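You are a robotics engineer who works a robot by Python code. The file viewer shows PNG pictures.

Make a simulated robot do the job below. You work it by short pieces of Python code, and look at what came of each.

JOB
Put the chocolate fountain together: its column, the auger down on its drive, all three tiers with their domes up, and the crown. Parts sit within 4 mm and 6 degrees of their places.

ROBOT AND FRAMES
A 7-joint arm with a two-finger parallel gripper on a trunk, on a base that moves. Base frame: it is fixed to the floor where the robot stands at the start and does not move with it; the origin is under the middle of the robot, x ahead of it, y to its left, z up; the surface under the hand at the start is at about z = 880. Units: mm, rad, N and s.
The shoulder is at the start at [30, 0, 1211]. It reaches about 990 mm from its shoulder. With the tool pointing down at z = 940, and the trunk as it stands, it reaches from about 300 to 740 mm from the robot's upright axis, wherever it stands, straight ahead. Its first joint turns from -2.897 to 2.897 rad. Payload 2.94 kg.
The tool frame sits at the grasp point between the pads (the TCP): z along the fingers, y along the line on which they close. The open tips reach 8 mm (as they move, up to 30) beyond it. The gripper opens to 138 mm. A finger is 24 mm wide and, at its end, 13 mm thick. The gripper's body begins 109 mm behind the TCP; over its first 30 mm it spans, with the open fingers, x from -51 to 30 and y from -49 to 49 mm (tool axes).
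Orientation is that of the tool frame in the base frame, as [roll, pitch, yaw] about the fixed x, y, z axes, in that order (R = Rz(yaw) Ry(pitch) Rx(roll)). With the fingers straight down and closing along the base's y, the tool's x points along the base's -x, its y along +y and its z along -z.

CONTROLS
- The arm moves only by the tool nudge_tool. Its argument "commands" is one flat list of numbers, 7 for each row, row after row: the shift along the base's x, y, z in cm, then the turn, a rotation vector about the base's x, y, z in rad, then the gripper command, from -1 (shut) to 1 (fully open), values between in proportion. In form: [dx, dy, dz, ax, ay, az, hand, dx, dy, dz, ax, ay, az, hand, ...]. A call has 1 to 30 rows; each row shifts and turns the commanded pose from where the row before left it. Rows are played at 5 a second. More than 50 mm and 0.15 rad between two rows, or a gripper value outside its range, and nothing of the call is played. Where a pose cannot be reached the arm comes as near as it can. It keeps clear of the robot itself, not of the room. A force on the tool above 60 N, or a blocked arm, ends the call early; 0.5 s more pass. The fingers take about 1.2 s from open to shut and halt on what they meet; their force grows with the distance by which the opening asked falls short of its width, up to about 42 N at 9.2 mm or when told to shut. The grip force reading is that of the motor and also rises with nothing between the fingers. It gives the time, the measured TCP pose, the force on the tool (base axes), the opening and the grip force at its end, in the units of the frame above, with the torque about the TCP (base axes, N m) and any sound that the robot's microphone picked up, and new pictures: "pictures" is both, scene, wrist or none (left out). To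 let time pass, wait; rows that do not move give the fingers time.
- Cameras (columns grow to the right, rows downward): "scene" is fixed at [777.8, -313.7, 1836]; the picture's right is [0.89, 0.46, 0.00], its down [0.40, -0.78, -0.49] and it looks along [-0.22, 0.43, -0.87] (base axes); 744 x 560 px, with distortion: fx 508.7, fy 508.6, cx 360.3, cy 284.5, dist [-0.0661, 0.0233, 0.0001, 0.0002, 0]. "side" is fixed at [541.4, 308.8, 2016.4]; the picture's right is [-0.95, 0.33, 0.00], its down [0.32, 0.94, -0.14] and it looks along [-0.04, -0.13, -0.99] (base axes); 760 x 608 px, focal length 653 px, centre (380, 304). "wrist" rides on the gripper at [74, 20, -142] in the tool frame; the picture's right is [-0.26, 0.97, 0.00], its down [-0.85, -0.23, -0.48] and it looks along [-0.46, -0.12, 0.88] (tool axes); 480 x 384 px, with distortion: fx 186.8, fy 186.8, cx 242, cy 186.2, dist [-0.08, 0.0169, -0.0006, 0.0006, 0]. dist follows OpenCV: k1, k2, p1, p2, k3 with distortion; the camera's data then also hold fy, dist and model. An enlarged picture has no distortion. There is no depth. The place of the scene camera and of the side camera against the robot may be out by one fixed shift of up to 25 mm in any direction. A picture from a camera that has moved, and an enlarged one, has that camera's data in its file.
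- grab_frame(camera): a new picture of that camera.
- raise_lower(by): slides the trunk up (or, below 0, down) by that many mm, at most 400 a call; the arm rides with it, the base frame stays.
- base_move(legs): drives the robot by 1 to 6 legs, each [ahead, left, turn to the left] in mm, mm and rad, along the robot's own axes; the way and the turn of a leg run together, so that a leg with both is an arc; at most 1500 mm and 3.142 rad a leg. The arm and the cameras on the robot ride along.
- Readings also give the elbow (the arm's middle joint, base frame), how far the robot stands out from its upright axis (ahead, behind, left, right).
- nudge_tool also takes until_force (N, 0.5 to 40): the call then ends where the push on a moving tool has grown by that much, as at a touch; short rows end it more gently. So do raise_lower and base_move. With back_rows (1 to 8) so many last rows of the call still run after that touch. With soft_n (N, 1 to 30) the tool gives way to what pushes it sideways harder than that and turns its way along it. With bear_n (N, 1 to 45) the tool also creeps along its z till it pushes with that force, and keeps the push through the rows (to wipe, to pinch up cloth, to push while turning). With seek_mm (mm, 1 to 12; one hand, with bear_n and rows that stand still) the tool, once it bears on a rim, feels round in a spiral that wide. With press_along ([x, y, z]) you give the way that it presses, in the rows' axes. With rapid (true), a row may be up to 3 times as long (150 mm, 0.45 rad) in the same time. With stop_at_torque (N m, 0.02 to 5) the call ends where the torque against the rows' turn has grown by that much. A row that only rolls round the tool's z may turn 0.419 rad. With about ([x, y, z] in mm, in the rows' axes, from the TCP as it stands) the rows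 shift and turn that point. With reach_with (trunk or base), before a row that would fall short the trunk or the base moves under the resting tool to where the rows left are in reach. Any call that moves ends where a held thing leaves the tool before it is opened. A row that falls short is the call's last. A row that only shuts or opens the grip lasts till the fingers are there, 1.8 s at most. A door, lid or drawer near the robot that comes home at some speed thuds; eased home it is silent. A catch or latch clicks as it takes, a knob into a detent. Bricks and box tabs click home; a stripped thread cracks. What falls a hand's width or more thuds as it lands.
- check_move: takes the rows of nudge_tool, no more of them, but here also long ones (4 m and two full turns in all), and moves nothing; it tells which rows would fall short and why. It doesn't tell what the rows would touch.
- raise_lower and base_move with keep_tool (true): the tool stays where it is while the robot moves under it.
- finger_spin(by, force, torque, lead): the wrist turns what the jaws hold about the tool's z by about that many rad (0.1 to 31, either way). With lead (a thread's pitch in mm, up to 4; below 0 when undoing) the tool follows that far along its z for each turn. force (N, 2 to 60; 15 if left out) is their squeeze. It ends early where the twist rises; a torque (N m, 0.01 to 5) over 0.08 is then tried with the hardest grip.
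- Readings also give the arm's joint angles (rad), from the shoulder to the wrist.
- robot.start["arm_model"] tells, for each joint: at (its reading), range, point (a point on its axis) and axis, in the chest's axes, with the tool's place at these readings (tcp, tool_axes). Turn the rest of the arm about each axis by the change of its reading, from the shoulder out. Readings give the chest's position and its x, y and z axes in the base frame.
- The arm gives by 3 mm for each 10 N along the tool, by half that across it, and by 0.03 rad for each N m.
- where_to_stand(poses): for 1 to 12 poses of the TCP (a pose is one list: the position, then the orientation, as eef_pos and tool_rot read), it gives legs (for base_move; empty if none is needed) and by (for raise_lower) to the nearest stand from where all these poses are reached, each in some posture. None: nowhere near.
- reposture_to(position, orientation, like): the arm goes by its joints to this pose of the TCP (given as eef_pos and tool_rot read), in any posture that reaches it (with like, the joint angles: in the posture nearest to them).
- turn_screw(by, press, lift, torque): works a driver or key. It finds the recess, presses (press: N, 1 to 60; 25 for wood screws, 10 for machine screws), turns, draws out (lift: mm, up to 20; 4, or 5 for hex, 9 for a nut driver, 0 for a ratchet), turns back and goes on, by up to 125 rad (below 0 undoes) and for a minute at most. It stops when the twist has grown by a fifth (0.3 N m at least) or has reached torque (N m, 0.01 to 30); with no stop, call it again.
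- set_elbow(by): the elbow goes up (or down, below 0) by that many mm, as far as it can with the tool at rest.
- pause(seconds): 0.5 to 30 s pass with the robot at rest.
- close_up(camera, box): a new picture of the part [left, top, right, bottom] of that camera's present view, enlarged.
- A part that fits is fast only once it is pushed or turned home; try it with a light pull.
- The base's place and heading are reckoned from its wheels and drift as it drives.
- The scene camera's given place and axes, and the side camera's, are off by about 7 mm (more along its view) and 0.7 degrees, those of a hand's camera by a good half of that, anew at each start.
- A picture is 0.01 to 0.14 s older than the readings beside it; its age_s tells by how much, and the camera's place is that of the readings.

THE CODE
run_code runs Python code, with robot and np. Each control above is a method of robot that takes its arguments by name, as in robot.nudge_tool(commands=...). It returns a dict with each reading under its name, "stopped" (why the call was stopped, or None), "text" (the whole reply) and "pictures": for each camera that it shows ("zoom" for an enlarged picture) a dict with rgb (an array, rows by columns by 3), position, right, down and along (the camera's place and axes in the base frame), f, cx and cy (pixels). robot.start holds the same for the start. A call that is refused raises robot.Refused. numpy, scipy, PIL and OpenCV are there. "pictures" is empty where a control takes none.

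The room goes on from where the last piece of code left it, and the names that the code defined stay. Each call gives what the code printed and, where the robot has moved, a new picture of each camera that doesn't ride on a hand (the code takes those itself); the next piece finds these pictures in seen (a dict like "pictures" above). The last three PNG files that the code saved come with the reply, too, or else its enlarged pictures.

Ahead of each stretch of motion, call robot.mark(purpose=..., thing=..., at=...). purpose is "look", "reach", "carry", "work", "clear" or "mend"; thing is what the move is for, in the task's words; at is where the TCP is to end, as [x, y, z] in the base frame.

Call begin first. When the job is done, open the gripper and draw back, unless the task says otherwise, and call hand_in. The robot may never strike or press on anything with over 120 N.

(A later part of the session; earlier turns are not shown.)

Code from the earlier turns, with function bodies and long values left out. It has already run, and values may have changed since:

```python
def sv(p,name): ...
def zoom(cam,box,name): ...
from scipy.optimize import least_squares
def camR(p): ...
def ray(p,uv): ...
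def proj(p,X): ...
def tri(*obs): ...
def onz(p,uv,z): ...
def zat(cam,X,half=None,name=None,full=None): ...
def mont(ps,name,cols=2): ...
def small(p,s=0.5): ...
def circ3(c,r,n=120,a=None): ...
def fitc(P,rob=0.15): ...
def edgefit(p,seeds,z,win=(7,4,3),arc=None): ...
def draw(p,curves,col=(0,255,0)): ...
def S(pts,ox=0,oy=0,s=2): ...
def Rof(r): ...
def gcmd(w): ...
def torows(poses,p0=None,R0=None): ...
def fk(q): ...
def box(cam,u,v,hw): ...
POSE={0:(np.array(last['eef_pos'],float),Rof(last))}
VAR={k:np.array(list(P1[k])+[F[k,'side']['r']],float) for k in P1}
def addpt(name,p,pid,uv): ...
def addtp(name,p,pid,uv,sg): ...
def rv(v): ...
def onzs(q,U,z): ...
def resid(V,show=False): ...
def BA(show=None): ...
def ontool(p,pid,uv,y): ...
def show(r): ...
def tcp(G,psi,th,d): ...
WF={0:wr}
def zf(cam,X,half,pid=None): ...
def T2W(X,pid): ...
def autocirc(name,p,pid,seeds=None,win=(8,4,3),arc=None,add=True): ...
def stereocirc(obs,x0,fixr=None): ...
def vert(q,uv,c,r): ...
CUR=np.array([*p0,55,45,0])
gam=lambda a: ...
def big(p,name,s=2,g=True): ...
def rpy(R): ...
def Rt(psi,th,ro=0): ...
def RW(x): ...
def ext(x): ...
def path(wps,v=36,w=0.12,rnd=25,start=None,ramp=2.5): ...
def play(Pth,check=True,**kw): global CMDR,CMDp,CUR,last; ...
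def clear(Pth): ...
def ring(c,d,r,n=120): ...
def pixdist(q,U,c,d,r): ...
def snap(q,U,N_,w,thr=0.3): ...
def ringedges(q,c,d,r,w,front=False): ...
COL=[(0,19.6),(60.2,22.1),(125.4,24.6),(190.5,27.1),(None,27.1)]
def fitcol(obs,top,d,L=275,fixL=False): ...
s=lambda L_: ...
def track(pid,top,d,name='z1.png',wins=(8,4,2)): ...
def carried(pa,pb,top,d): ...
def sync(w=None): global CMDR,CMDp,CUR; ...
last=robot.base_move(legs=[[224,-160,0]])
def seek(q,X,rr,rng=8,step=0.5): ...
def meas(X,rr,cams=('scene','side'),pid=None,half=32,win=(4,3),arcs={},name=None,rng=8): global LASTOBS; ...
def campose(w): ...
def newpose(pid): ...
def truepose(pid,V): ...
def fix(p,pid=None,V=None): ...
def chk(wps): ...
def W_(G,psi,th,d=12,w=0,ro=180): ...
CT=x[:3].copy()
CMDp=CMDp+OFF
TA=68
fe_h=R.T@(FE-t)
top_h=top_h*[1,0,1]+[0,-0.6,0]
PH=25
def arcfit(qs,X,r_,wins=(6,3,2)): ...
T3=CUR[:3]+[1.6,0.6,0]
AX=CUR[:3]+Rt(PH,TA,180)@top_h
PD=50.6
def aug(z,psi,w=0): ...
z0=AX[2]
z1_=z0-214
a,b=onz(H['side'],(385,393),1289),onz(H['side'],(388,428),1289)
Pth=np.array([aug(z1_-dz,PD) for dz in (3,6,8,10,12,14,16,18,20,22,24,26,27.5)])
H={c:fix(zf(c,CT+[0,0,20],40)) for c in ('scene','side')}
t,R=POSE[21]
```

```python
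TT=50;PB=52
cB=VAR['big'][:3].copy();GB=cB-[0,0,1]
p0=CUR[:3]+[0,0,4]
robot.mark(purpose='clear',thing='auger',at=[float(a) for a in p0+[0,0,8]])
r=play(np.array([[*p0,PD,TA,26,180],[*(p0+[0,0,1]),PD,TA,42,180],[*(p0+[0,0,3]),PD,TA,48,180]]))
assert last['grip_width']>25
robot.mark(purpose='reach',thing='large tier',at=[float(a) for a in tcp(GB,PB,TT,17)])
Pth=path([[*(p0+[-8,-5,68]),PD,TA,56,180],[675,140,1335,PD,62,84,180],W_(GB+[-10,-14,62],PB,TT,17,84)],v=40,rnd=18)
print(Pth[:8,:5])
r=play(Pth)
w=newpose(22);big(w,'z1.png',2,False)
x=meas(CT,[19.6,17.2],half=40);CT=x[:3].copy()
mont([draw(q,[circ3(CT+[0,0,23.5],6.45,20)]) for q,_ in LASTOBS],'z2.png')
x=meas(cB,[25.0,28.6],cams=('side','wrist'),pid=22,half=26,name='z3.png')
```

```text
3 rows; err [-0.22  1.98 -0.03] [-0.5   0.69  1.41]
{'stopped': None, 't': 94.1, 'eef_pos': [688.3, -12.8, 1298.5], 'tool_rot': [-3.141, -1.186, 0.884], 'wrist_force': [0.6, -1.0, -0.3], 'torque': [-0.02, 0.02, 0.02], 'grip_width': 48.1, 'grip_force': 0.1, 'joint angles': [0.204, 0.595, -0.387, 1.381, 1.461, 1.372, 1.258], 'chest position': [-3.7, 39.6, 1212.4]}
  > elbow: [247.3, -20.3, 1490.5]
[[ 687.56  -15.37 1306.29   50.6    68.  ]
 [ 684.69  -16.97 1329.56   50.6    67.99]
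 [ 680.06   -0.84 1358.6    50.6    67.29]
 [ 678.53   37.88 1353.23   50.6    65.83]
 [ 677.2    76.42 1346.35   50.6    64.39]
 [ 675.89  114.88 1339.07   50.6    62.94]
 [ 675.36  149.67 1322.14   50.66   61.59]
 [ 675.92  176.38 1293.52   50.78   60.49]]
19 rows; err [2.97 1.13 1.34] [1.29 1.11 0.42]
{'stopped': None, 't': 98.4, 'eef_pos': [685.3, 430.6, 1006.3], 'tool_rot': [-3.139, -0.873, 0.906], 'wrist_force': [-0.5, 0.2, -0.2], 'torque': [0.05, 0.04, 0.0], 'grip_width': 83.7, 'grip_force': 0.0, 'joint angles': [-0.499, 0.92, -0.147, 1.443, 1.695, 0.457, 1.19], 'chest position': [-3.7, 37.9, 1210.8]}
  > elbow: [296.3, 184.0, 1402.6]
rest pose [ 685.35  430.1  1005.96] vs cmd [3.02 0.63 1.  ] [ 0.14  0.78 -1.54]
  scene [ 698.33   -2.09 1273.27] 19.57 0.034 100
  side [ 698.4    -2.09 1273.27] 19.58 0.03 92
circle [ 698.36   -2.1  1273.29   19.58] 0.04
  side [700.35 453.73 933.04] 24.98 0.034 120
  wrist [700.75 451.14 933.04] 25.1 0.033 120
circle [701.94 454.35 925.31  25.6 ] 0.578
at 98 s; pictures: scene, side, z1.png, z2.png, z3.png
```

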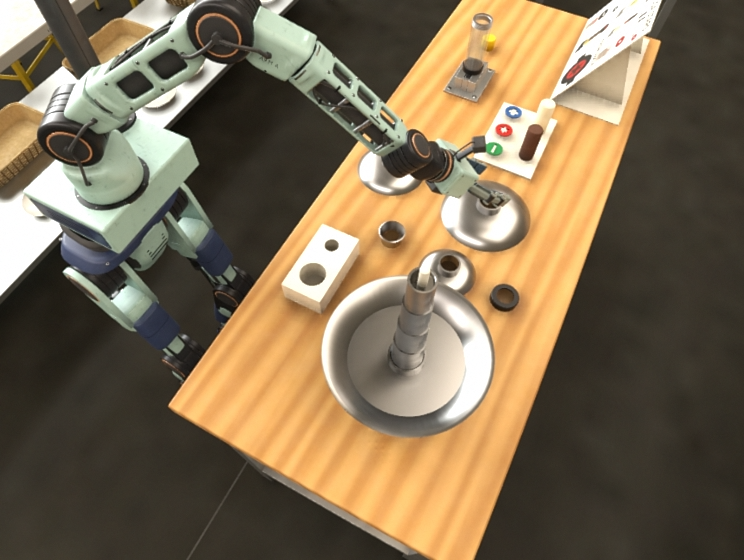

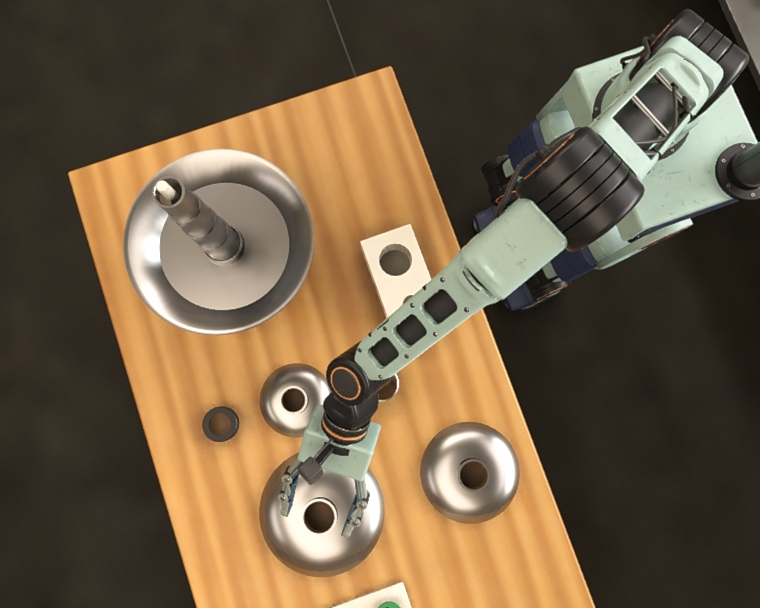

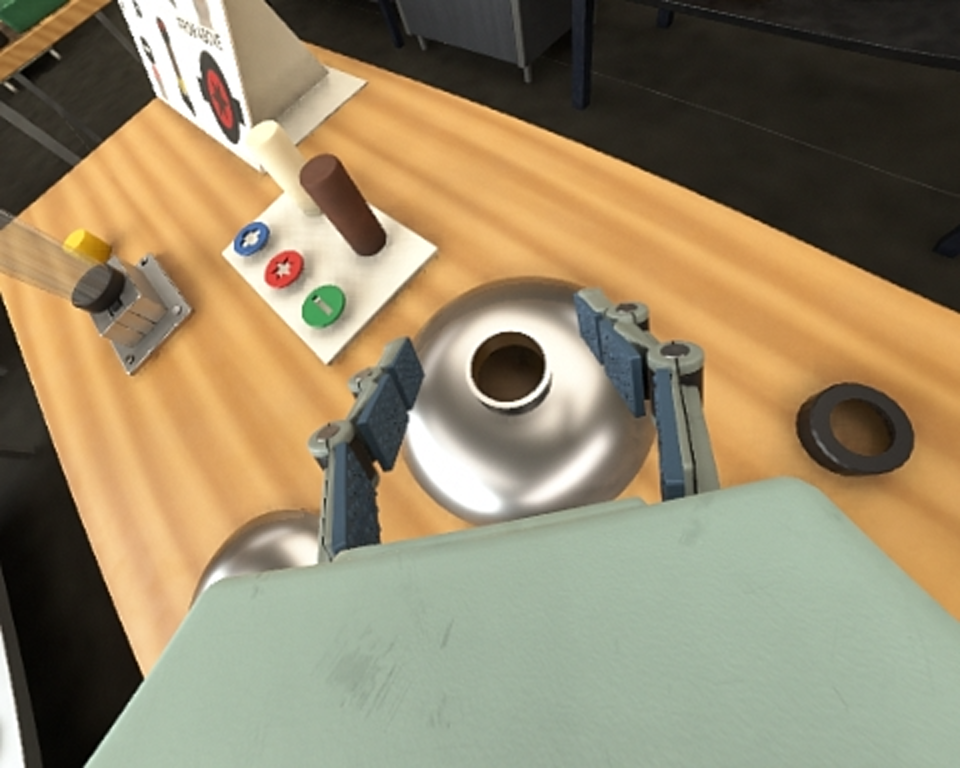

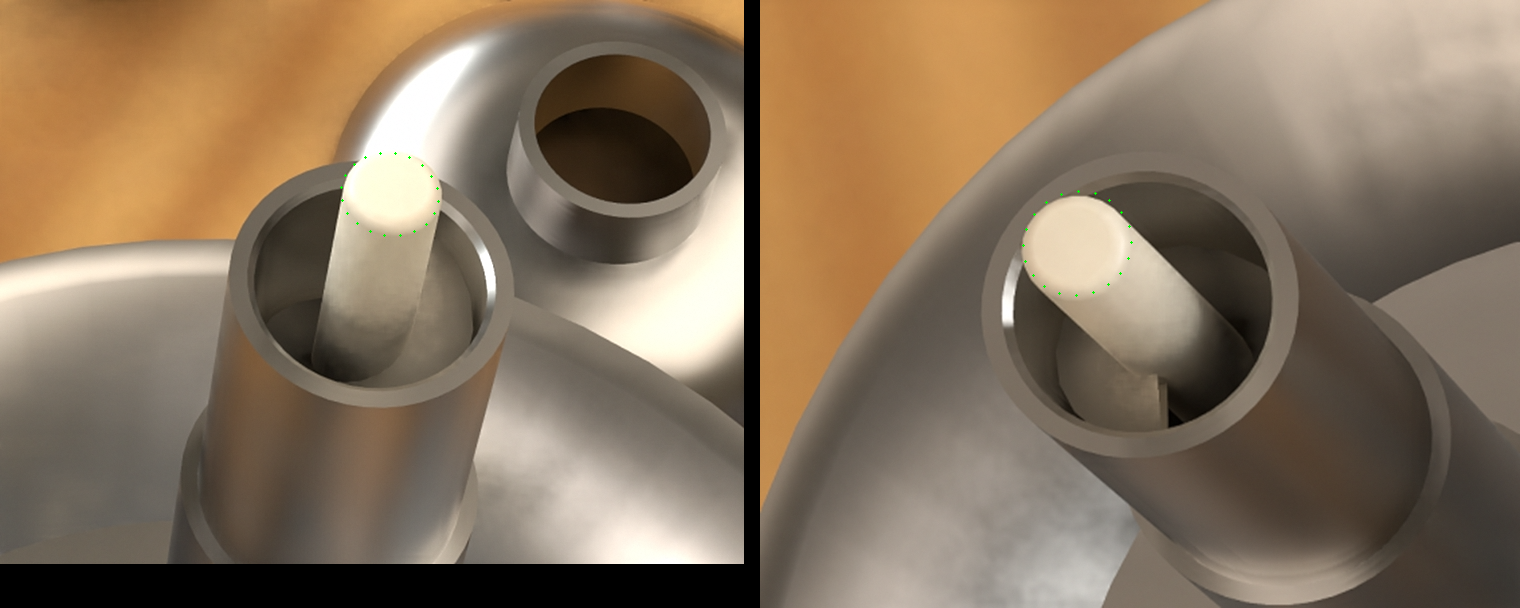

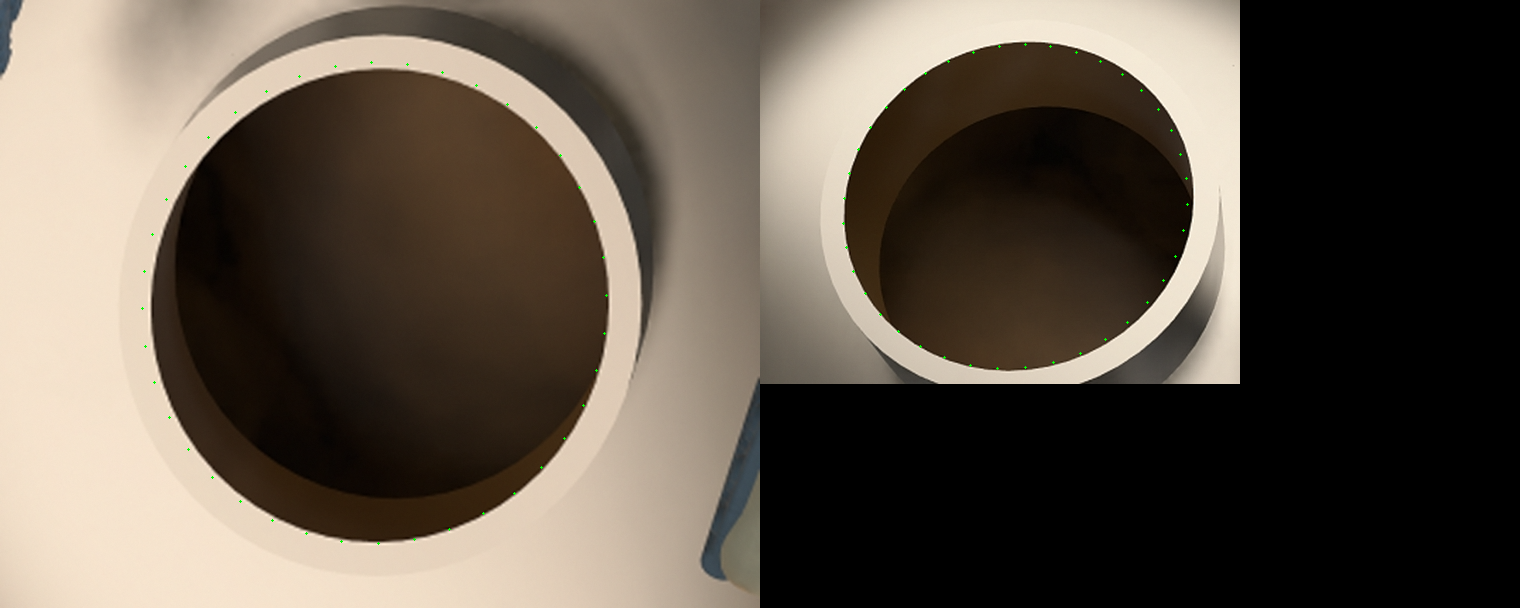

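```python
# keep the column top as fixed-camera observations, so that it follows each refit
def raw(q): return q
pw=zf('wrist',cB,26,22);VAR['pose22']=np.zeros(6)
autocirc('big',pw,22,proj(fix(pw,22),circ3([700.75,451.14,933.04],25.1,8)),win=(4,3))
VAR['ct']=np.array([*CT,19.58])
for c in ('scene','side'): autocirc('ct',zf(c,CT,40),None,win=(3,2))
BA(['socket','ct','crown','small','mid','big','b1','drift','pose11','pose22','wrist'])
CT=VAR['ct'][:3].copy();SO=VAR['socket'][:3].copy();cB=VAR['big'][:3].copy();GB=cB-[0,0,1]
CMDp=CMDp+[1.5,0.7,0];CUR[:3]=CMDp
T=tcp(GB,PB,TT,17)
Pth=path([[*(T+[0,0,28]),PB,TT,84,180],[*T,PB,TT,78,180]],v=18,rnd=10)
Pth=np.r_[Pth,[[*T,PB,TT,66,180],[*T,PB,TT,0,180],[*T,PB,TT,0,180]]]
r=play(Pth)
w=newpose(23)
def incam(pid,X,rr,name=None,half=40):
    "free 3D circle of known radius from the hand camera; gives centre and axis"
    q=fix(zf('wrist',X,half,pid),pid);c=seek(q,X,rr);r0=np.atleast_1d(rr)[0];dd=np.array([0,0,1.])
    for ww in (6,3,2):
        U=ringedges(q,c,dd,r0,ww)
        def f(x): d_=np.array([x[3],x[4],1.]);return pixdist(q,U,x[:3],d_/np.linalg.norm(d_),r0)
        o=least_squares(f,[*c,dd[0],dd[1]],loss='cauchy',f_scale=0.5,x_scale=[1,1,1,.01,.01]);c=o.x[:3];dd=np.array([o.x[3],o.x[4],1.]);dd/=np.linalg.norm(dd)
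    t,R=truepose(pid,VAR);print('wrist: c',c,'axis mrad',dd[:2]*1000,'in hand',R.T@(c-t),R.T@dd*100,len(U),np.median(np.abs(o.fun)).round(2))
    if name: mont([draw(q,[ring(c,dd,r0,40)]),WF[pid]],name)
    return c,dd,R.T@(c-t),R.T@dd
c,dd,c_h,d_h=incam(23,cB,[25.0],'z1.png')
```

```text
big wrist [700.75 451.14 933.04] 25.1 0.029 120
ct scene [ 698.33   -2.11 1273.29] 19.57 0.032 100
ct side [ 698.39   -2.08 1273.29] 19.58 0.031 93
cost 20.859486088028945 501
socket [ 697.05   -2.64 1018.35   29.53] +- [0.77 0.71 0.89 0.05]
ct [ 697.38   -3.15 1273.21   19.49] +- [0.79 0.73 0.85 0.06]
crown [535.52 284.75 912.4   29.47] +- [0.66 0.74 0.96 0.06]
small [681.39 261.49 921.91  19.89] +- [0.7  0.75 0.95 0.05]
mid [444.42 474.18 928.22  22.4 ] +- [0.7  0.87 0.98 0.05]
big [700.15 450.62 934.54  24.87] +- [0.73 0.86 0.93 0.05]
b1 [488.58  48.94 880.14] +- [0.76 0.71 1.08]
drift [-3.53  0.65 -5.41] +- [0.68 1.03 1.75]
pose11 [ 0.11 -0.09  0.04 -0.08  0.12 -0.68] +- [0.31 0.31 0.23 0.72 0.78 0.82]
pose22 [-0.11  0.1  -0.04  0.05  0.1   0.04] +- [0.31 0.31 0.27 0.99 1.   1.  ]
wrist [-0.81 -3.69 -5.31 -2.11  1.27  4.51] +- [0.14 0.1  0.63 0.9  0.94 0.99]
9 rows; err [-1.03 -0.26  0.33] [0.12 4.48 0.71]
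{'stopped': None, 't': 101.5, 'eef_pos': [691.1, 440.1, 944.8], 'tool_rot': [-3.136, -0.87, 0.904], 'wrist_force': [-1.2, -0.4, 0.6], 'torque': [-0.06, 0.14, -0.05], 'grip_width': 56.6, 'grip_force': 41.2, 'joint angles': [-0.501, 1.063, -0.138, 1.358, 1.827, 0.457, 1.065], 'chest position': [-2.5, 38.4, 1211.8]}
  > mean force: [0.06, 0.14, 0.16]
  > elbow: [321.8, 193.4, 1359.3]
rest pose [691.53 440.12 945.74] vs cmd [-0.6  -0.24  1.27] [-0.73  4.14  0.53]
wrist: c [699.94 451.42 933.35] axis mrad [-5.24  0.12] in hand [-0.38 -0.29 18.75] [ 76.2   -0.7  -64.75] 120 0.02
at 102 s; pictures: scene, side, z1.png
```

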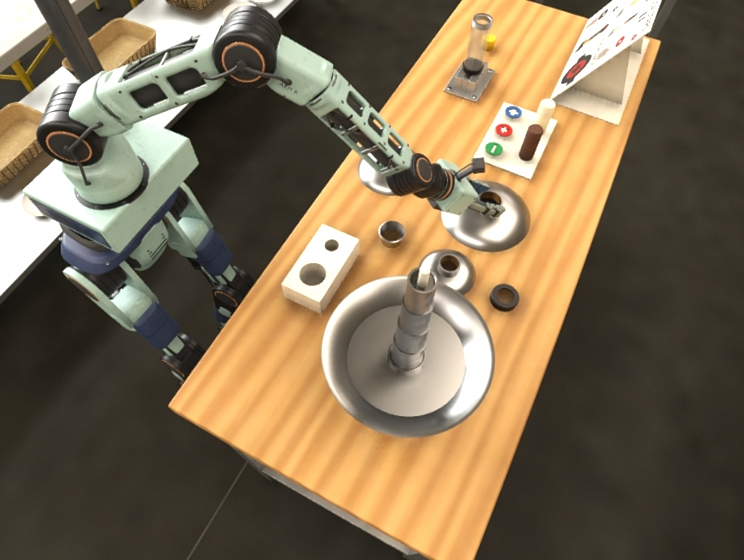

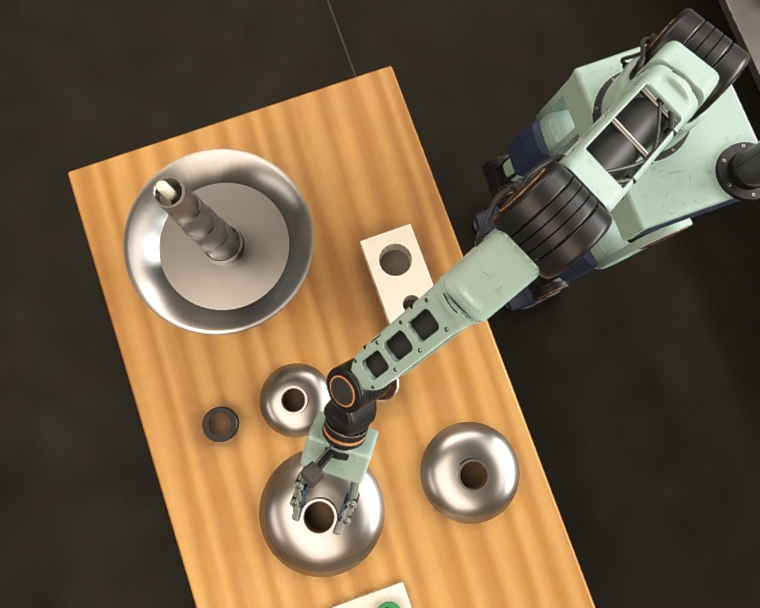

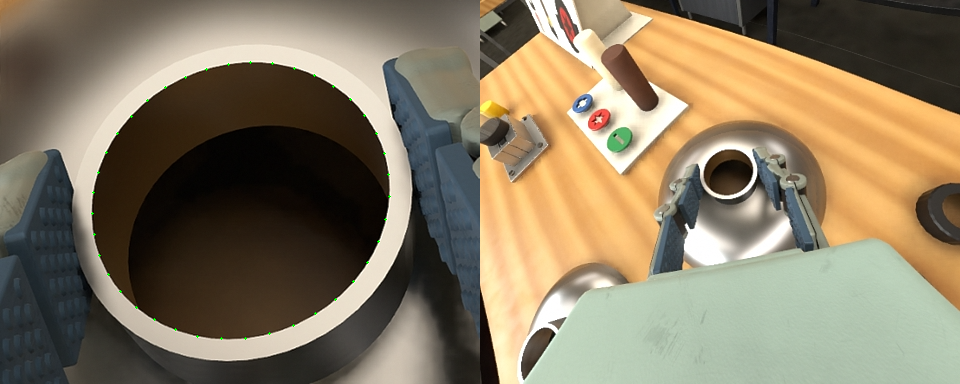

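```python
def liftcheck(pid,psi,rr,c_h,th=None):
    th=th or TT
    Pth=path([[*(CUR[:3]+[0,0,35]),psi,th,0,180]],v=12);r=play(Pth);assert r['stopped'] is None
    newpose(pid);t,R=POSE[pid];c,dd,c2,d2=incam(pid,t+R@c_h,[rr]);print('shift in hand',c2-c_h);assert np.linalg.norm(c2-c_h)<2.5 and np.hypot(*dd[:2])<0.04
    return c2,d2
rB=VAR['big'][3];PP=28
robot.mark(purpose='carry',thing='large tier',at=[float(a) for a in CT+[0,0,-167]-Rt(PP,TT,180)@c_h])
c_h,d_h=liftcheck(24,PB,rB,c_h)
th=float(np.degrees(np.arctan2(d_h[0],-d_h[2])));print(th)
def Wc(c,psi,th,w=0): return [*(np.array(c,float)-Rt(psi,th,180)@c_h),psi,th,w,180]
Pth=path([Wc([700,340,1230],45,th),Wc([698,190,1385],38,th),Wc([CT[0],CT[1],1388],PP,th),Wc(CT+[0,0,33],PP,th)],v=30,rnd=22,ramp=3)
print(len(Pth));print(Pth[-14:,:4])
r=play(Pth)
w=newpose(25);t,R=POSE[25];c,dd,c_h,d_h=incam(25,t+R@c_h,[rB],'z1.png')
x=meas(c,[rB,rB+3.5],half=44,name='z2.png');print(x[:3]-CT)
```

```text
6 rows; err [-0.73 -0.46  0.83] [-0.67  5.1   2.71]
{'stopped': None, 't': 103.1, 'eef_pos': [691.4, 439.9, 980.3], 'tool_rot': [-3.136, -0.869, 0.906], 'wrist_force': [-0.3, -0.1, -2.8], 'torque': [-0.06, 0.01, -0.02], 'grip_width': 56.6, 'grip_force': 41.9, 'joint angles': [-0.504, 0.993, -0.145, 1.381, 1.724, 0.452, 1.173], 'chest position': [-2.3, 38.5, 1211.8]}
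  > elbow: [308.1, 189.9, 1381.8]
rest pose [693.19 440.31 980.02] vs cmd [ 1.06 -0.05  0.55] [-2.37  5.14  2.12]
wrist: c [701.39 451.22 968.54] axis mrad [0.14 3.76] in hand [ 0.07 -0.2  17.83] [ 76.48  -0.48 -64.43] 120 0.2
shift in hand [ 0.45  0.09 -0.92]
49.88684486911524
29
[[ 688.47  235.49 1340.09   40.54]
 [ 688.05  215.38 1360.95   39.6 ]
 [ 687.63  194.24 1380.74   38.59]
 [ 687.24  168.57 1393.65   37.31]
 [ 686.91  139.83 1396.9    35.82]
 [ 686.62  110.87 1397.54   34.31]
 [ 686.32   81.9  1397.99   32.79]
 [ 686.03   52.93 1398.44   31.28]
 [ 685.73   23.96 1398.25   29.76]
 [ 685.46   -2.49 1388.78   28.38]
 [ 685.39   -9.37 1361.1    28.02]
 [ 685.39   -9.74 1336.96   28.  ]
 [ 685.38   -9.75 1322.47   28.  ]
 [ 685.38   -9.75 1317.64   28.  ]]
29 rows; err [ 0.12  0.55 -0.94] [-0.66  0.43 -3.15]
{'stopped': None, 't': 109.9, 'eef_pos': [685.5, -9.2, 1316.7], 'tool_rot': [3.141, -0.87, 0.486], 'wrist_force': [0.2, 0.2, -2.7], 'torque': [-0.05, 0.03, 0.0], 'grip_width': 56.6, 'grip_force': 41.9, 'joint angles': [-0.195, 0.389, -0.667, 1.478, 1.107, 0.981, 1.805], 'chest position': [-4.3, 39.0, 1210.8]}
  > elbow: [186.0, 50.5, 1534.3]
rest pose [ 684.27   -8.99 1316.93] vs cmd [-1.11  0.76 -0.71] [-2.08  0.59 -2.45]
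wrist: c [ 696.28   -2.47 1305.63] axis mrad [0.27 5.06] in hand [ 0.19 -0.18 17.73] [ 76.55  -0.28 -64.35] 117 0.02
  scene [ 696.86   -2.41 1305.63] 24.93 0.04 85
  side [ 697.12   -2.85 1305.63] 24.98 0.04 87
circle [ 696.97   -2.69 1306.04   24.96] 0.06
[-0.41  0.47 32.83]
at 110 s; pictures: scene, side, z1.png, z2.png
```

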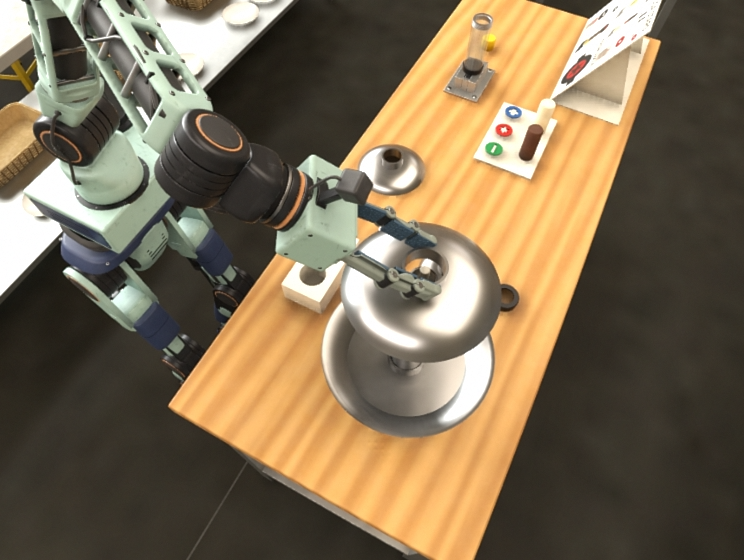

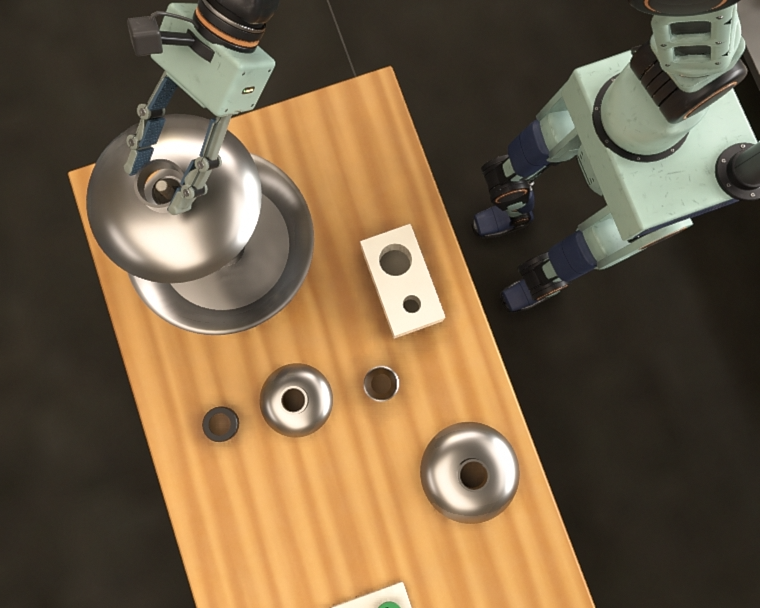

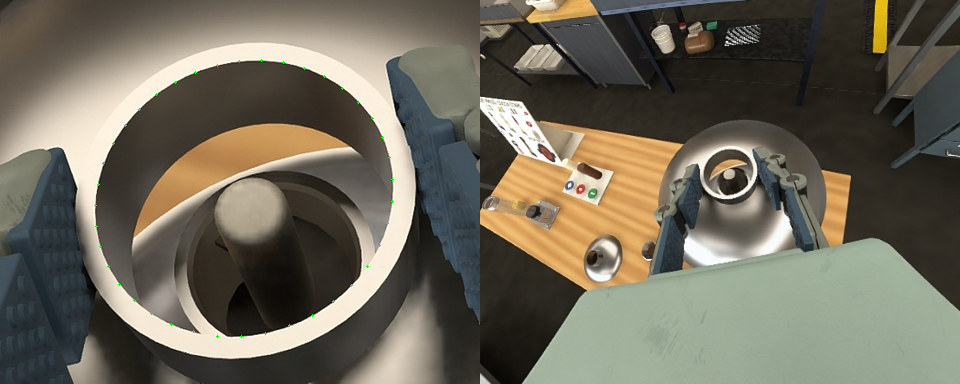

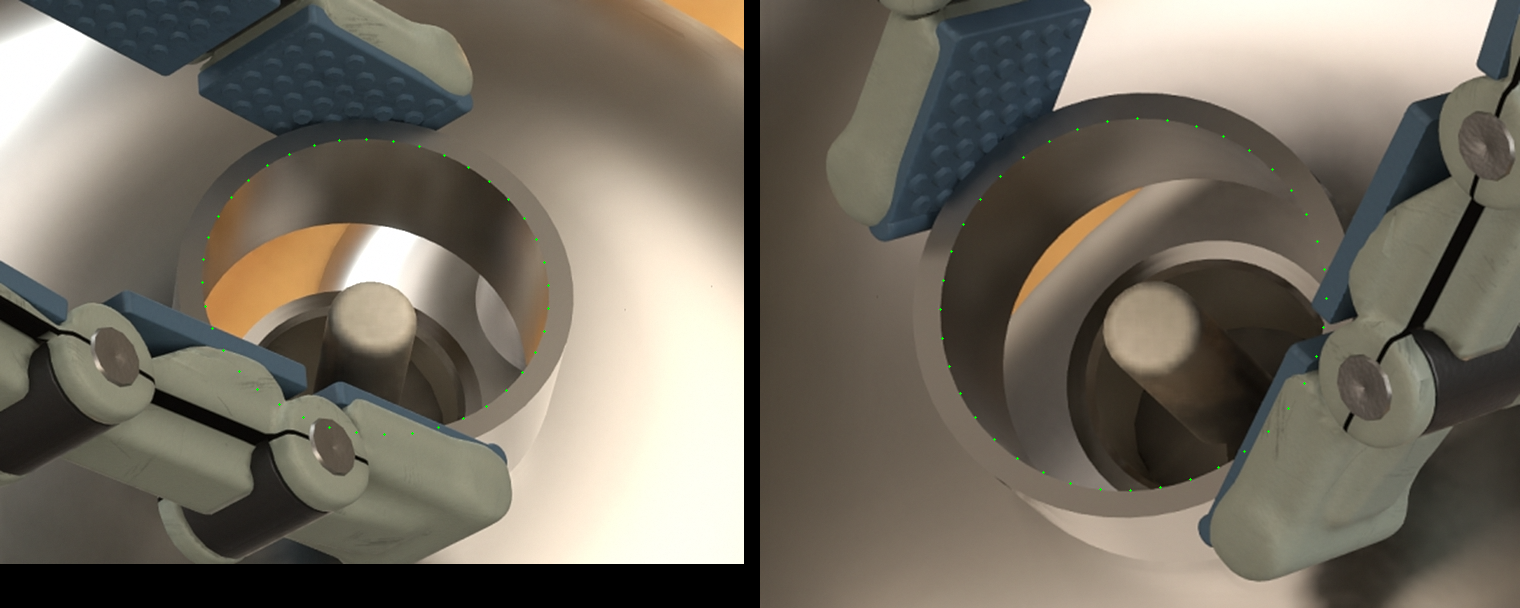

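```python
def down(dz,dxy=(0,0),step=10,force=5):
    p=CUR.copy();n=int(np.ceil(dz/step));Pth=[]
    for k in range(1,n+1):
        q=p.copy();q[2]-=dz*k/n;q[:2]+=np.array(dxy)*min(1,k/1.0);Pth.append(q)
    return play(np.array(Pth),until_force=force)
def axis_at(z): return SO[:2]+(CT[:2]-SO[:2])*(z-SO[2])/(CT[2]-SO[2])
r=down(x[2]-1179,axis_at(1150)-x[:2])
w=newpose(26);t,R=POSE[26];c=t+R@c_h;print('by pose',c,c[:2]-axis_at(1150))
def relcol(pid,c,rr,rings,name='z1.png'):
    "column axis against the held tier's bore, both in the same hand camera picture"
    t,R=truepose(pid,VAR);ims=[];dn=np.array([0,0,-1.])
    q=fix(zf('wrist',c,40,pid),pid);X=np.array(c,float)
    for ww in (4,2):
        U=ringedges(q,X,dn,rr,ww,True);P=onzs(q,U,X[2]);o=least_squares(lambda v:np.hypot(*(P[:,:2]-v).T)-rr,X[:2],loss='cauchy',f_scale=0.1);X[:2]=o.x
    print('bore',X,len(U),np.median(np.abs(o.fun)).round(3));ims.append(draw(q,[circ3(X,rr,50)]));out=[]
    for z,r_ in rings:
        Y=np.array([*axis_at(z),z]);dist=np.linalg.norm(Y-q['position']);q2=fix(zf('wrist',Y,float(np.clip(6500/dist,30,90)),pid),pid)
        best=None
        for dx in (-1.5,0,1.5):
          for dy in (-1.5,0,1.5):
            Yk=Y+[dx,dy,0]
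            for ww in (7,3,2):
                U=ringedges(q2,Yk,dn,r_,ww,True)
                if len(U)<10: break
                o=least_squares(lambda v:np.r_[np.hypot(*(onzs(q2,U,v[2])[:,:2]-v[:2]).T)-r_,(v[2]-z)*0.1],Yk,loss='cauchy',f_scale=0.1);Yk=o.x
            else:
                sc_=(np.abs(o.fun)<0.12).sum()
                if best is None or sc_>best[0]: best=(sc_,Yk)
        print('ring',z,best,'column - bore',best[1][:2]-X[:2],'dz',X[2]-best[1][2]);ims.append(draw(q2,[circ3(best[1],r_,50)]));out.append(best[1]-X)
    mont(ims+[WF[pid]],name,3);return out
SC=19.49/19.6
ST=[(CT[2]-a*SC,r_*SC) for a,r_ in COL[:4]]
o_=relcol(26,c,rB,[ST[1]])
x=meas(c-[0,0,54.3],[105.0],half=90,name='z2.png',rng=4);print(x[:2]-axis_at(1150))
```

```text
13 rows; err [-1.43 -0.93  0.9 ] [-1.23  0.13 -3.91]
{'stopped': None, 't': 115.5, 'eef_pos': [684.2, -10.9, 1191.5], 'tool_rot': [3.14, -0.87, 0.486], 'wrist_force': [0.2, 0.3, -3.0], 'torque': [-0.03, 0.02, 0.02], 'grip_width': 56.6, 'grip_force': 41.2, 'joint angles': [-0.14, 0.494, -0.578, 1.698, 1.377, 0.84, 1.436], 'chest position': [-3.9, 38.8, 1211.6]}
  > elbow: [225.3, 47.9, 1518.2]
rest pose [ 684.08  -10.72 1190.35] vs cmd [-1.56 -0.75 -0.25] [-2.27 -0.12 -2.44]
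by pose [ 696.1    -4.2  1179.06] [-1.12 -1.29]
bore [ 696.05   -4.23 1179.06] 44 0.035
ring 1213.3478373388868 (np.int64(42), array([ 696.56,   -3.52, 1212.44])) column - bore [0.51 0.71] dz -33.37307494026709
  scene [ 696.5    -2.78 1124.76] 105.15 0.115 92
  side [ 697.45   -4.97 1124.76] 105.3 0.088 88
circle [ 696.87   -4.02 1127.63  104.84] 0.166
[-0.35 -1.12]
at 115 s; pictures: scene, side, z1.png, z2.png
```

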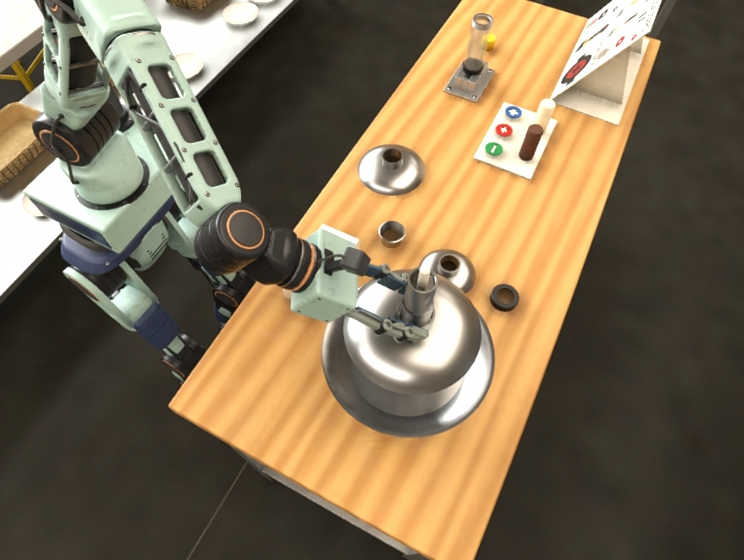

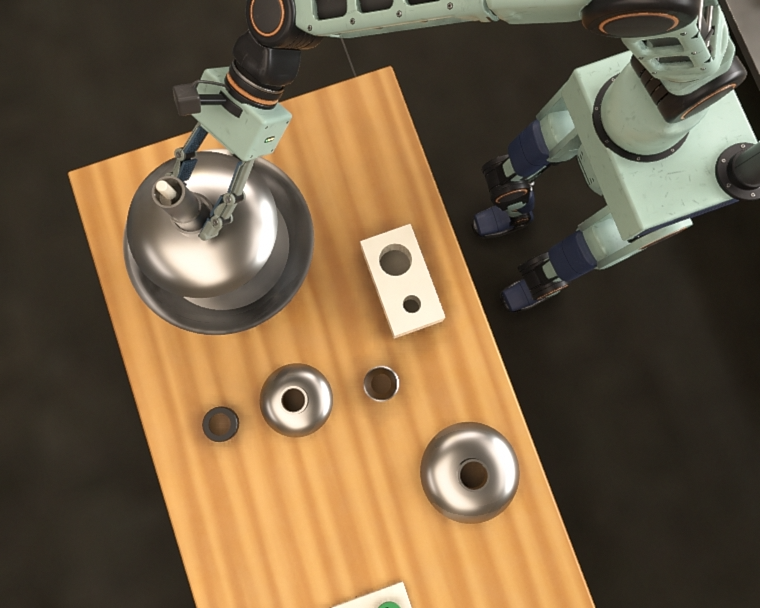

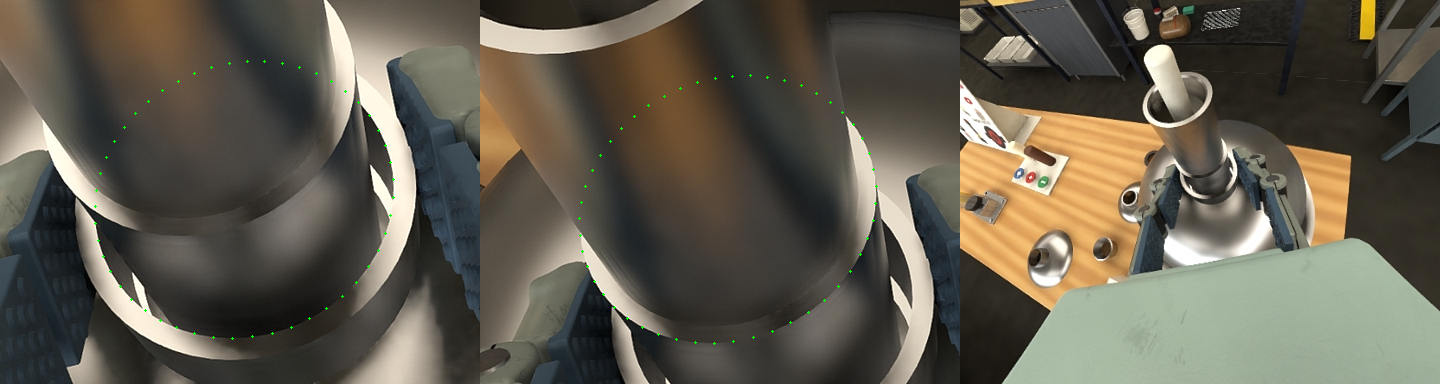

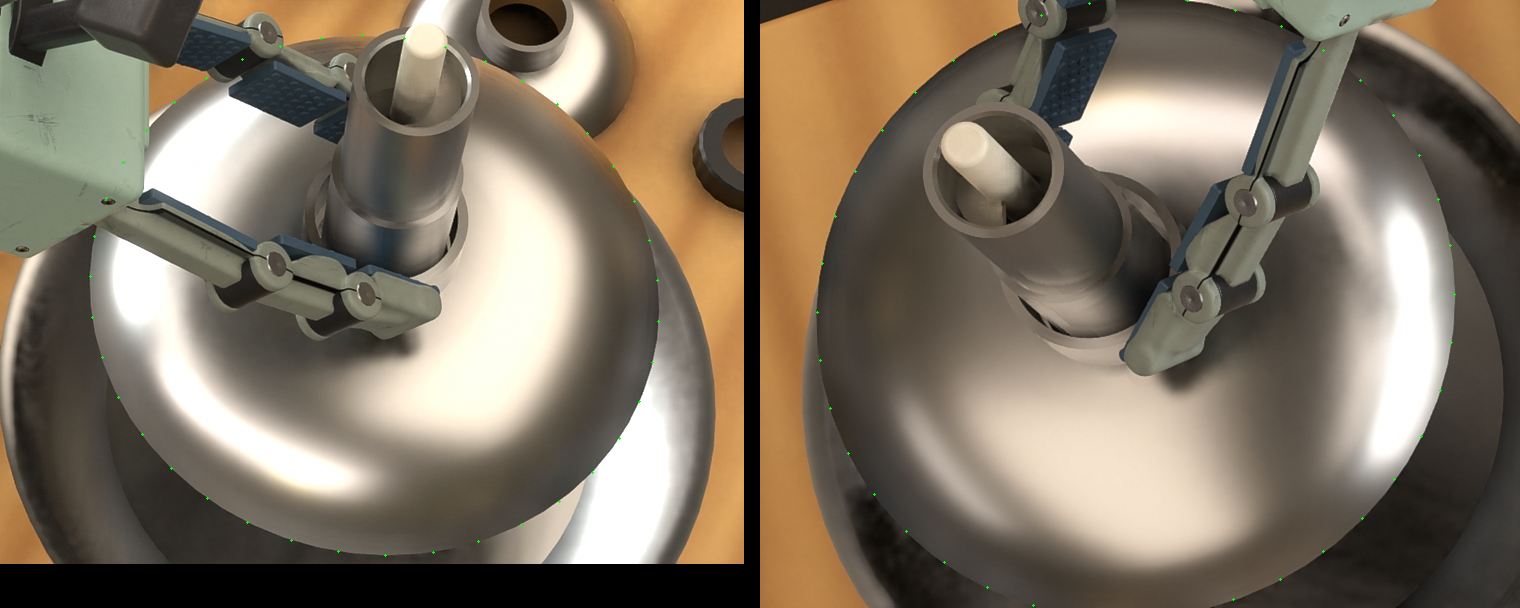

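```python
def seat(dzs,dxy,force=7):
    p=CUR.copy();Pth=[]
    for dz in dzs:
        q=p.copy();q[2]-=dz;q[:2]+=dxy;Pth.append(q)
    return play(np.array(Pth),until_force=force)
r=seat([1,3,5,7,9,12]+list(range(16,67,5))+[69,71,73,75],np.array([0.45,0.85]))
w=newpose(27);t,R=POSE[27];c=t+R@c_h;print('by pose',c,c[2]-ST[3][0])
```

```text
21 rows; err [-1.38 -1.68  3.4 ] [ 2.19  0.81 -0.94]
{'stopped': None, 't': 119.9, 'eef_pos': [684.7, -10.8, 1119.0], 'tool_rot': [-3.138, -0.871, 0.485], 'wrist_force': [1.2, 0.1, 1.0], 'torque': [0.04, 0.13, -0.03], 'grip_width': 56.6, 'grip_force': 41.5, 'joint angles': [-0.08, 0.595, -0.499, 1.765, 1.562, 0.801, 1.213], 'chest position': [-4.4, 38.9, 1211.7]}
  > elbow: [252.4, 42.5, 1494.3]
rest pose [ 684.74   -9.41 1117.67] vs cmd [-1.34 -0.29  2.07] [ 1.13  0.75 -2.24]
by pose [ 696.75   -2.84 1106.39] 22.613369590303137
at 120 s; pictures: scene, side
```

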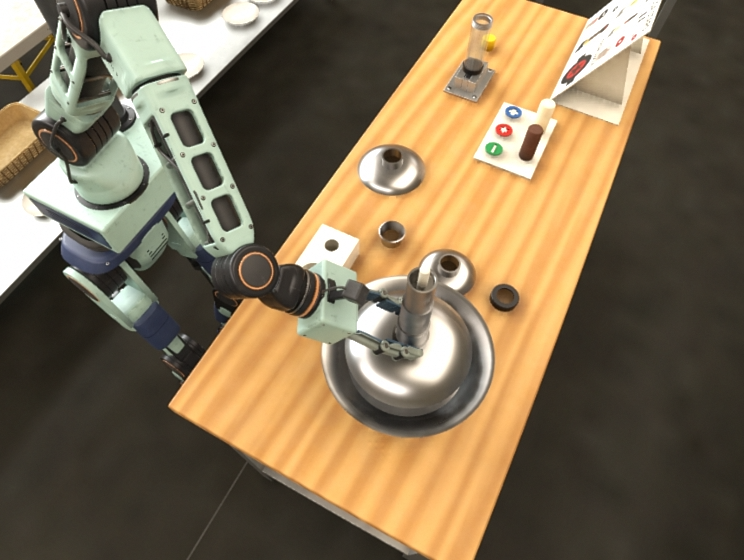

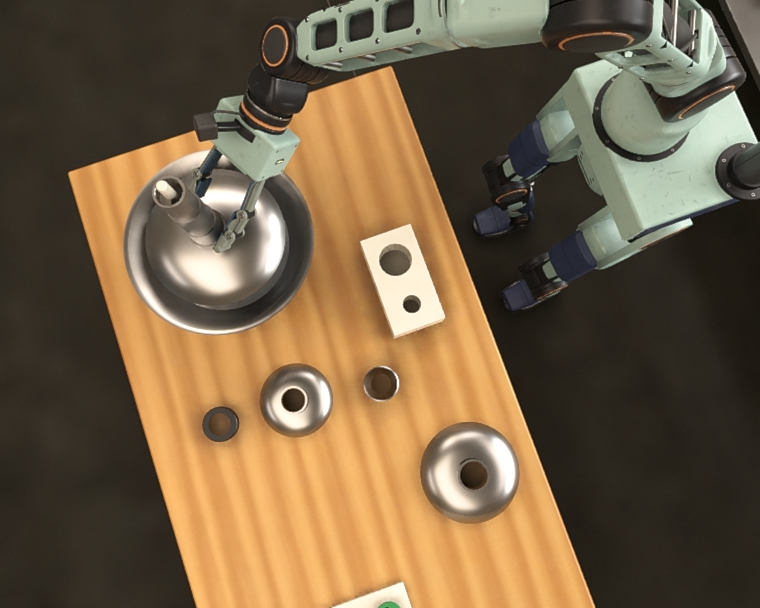

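```python
def release(thing,wid,th,up=2.0):
    p0=CUR[:3]+[0,0,up];z=Rt(CUR[3],th)[:,2];psi=CUR[3]
    robot.mark(purpose='clear',thing=thing,at=[float(a) for a in p0-85*z])
    Pa=np.array([[*p0,psi,th,wid+12,180],[*p0,psi,th,wid+26,180],[*(p0-2*z),psi,th,wid+28,180]])
    Pb=path([[*(p0-85*z),psi,th,wid+28,180]],v=34,start=Pa[-1],ramp=2)
    return play(np.r_[Pa,Pb])
r=release('large tier',57,th)
cM=VAR['mid'][:3].copy();rM=VAR['mid'][3];PM=66;GM=cM-[0,0,1]
robot.mark(purpose='reach',thing='middle tier',at=[float(a) for a in tcp(GM,PM,TT,17)])
Pth=path([[545,70,1150,36,TT,82,180],W_(GM+[-4,-14,55],PM,TT,17,80)],v=40,rnd=40)
r=play(Pth)
w=newpose(28)
c,dd,_,_=incam(28,cM,[rM],'z1.png',half=28);print(c-cM)
x=meas(CT,[19.5,17.1],half=40);print(x[:3]-CT)
x=meas([*axis_at(1055),1055],[104.8],half=90,name='z2.png',rng=3)
```

```text
8 rows; err [-1.89 -0.56 -1.67] [ 2.19  0.81 -0.94]
{'stopped': None, 't': 122.9, 'eef_pos': [626.8, -40.2, 1170.7], 'tool_rot': [-3.138, -0.871, 0.485], 'wrist_force': [0.8, 0.3, -0.1], 'torque': [0.03, 0.0, 0.03], 'grip_width': 85.5, 'grip_force': 0.1, 'joint angles': [-0.059, 0.408, -0.564, 1.883, 1.41, 0.859, 1.258], 'chest position': [-4.0, 38.9, 1211.6]}
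  > elbow: [196.0, 26.1, 1531.4]
17 rows; err [-0.12  2.02  0.15] [-2.46 -1.43 -2.67]
{'stopped': None, 't': 126.7, 'eef_pos': [435.0, 450.3, 993.3], 'tool_rot': [3.138, -0.871, 1.152], 'wrist_force': [1.0, -0.2, 0.6], 'torque': [0.03, -0.02, 0.02], 'grip_width': 79.5, 'grip_force': 0.2, 'joint angles': [-0.731, 0.627, -0.147, 2.168, 2.316, 0.646, 0.415], 'chest position': [-4.1, 38.7, 1211.5]}
  > elbow: [207.3, 196.7, 1483.0]
rest pose [433.7  448.64 993.59] vs cmd [-1.42  0.36  0.45] [-3.13 -3.16 -2.47]
wrist: c [444.01 473.21 927.63] axis mrad [-7.6  -3.12] in hand [-33.3   -0.92  62.86] [ 76.12  -0.15 -64.85] 120 0.04
[-0.41 -0.96 -0.59]
  scene [ 697.34   -3.16 1273.21] 19.48 0.033 102
  side [ 697.34   -3.19 1273.21] 19.5 0.031 117
circle [ 697.33   -3.17 1273.24   19.49] 0.033
[-0.04 -0.02  0.03]
  scene [ 696.57   -3.2  1055.  ] 104.96 0.101 99
  side [ 696.77   -3.34 1055.  ] 104.99 0.094 105
circle [ 696.67   -3.29 1055.23  104.95] 0.11
at 127 s; pictures: scene, side, z1.png, z2.png
```

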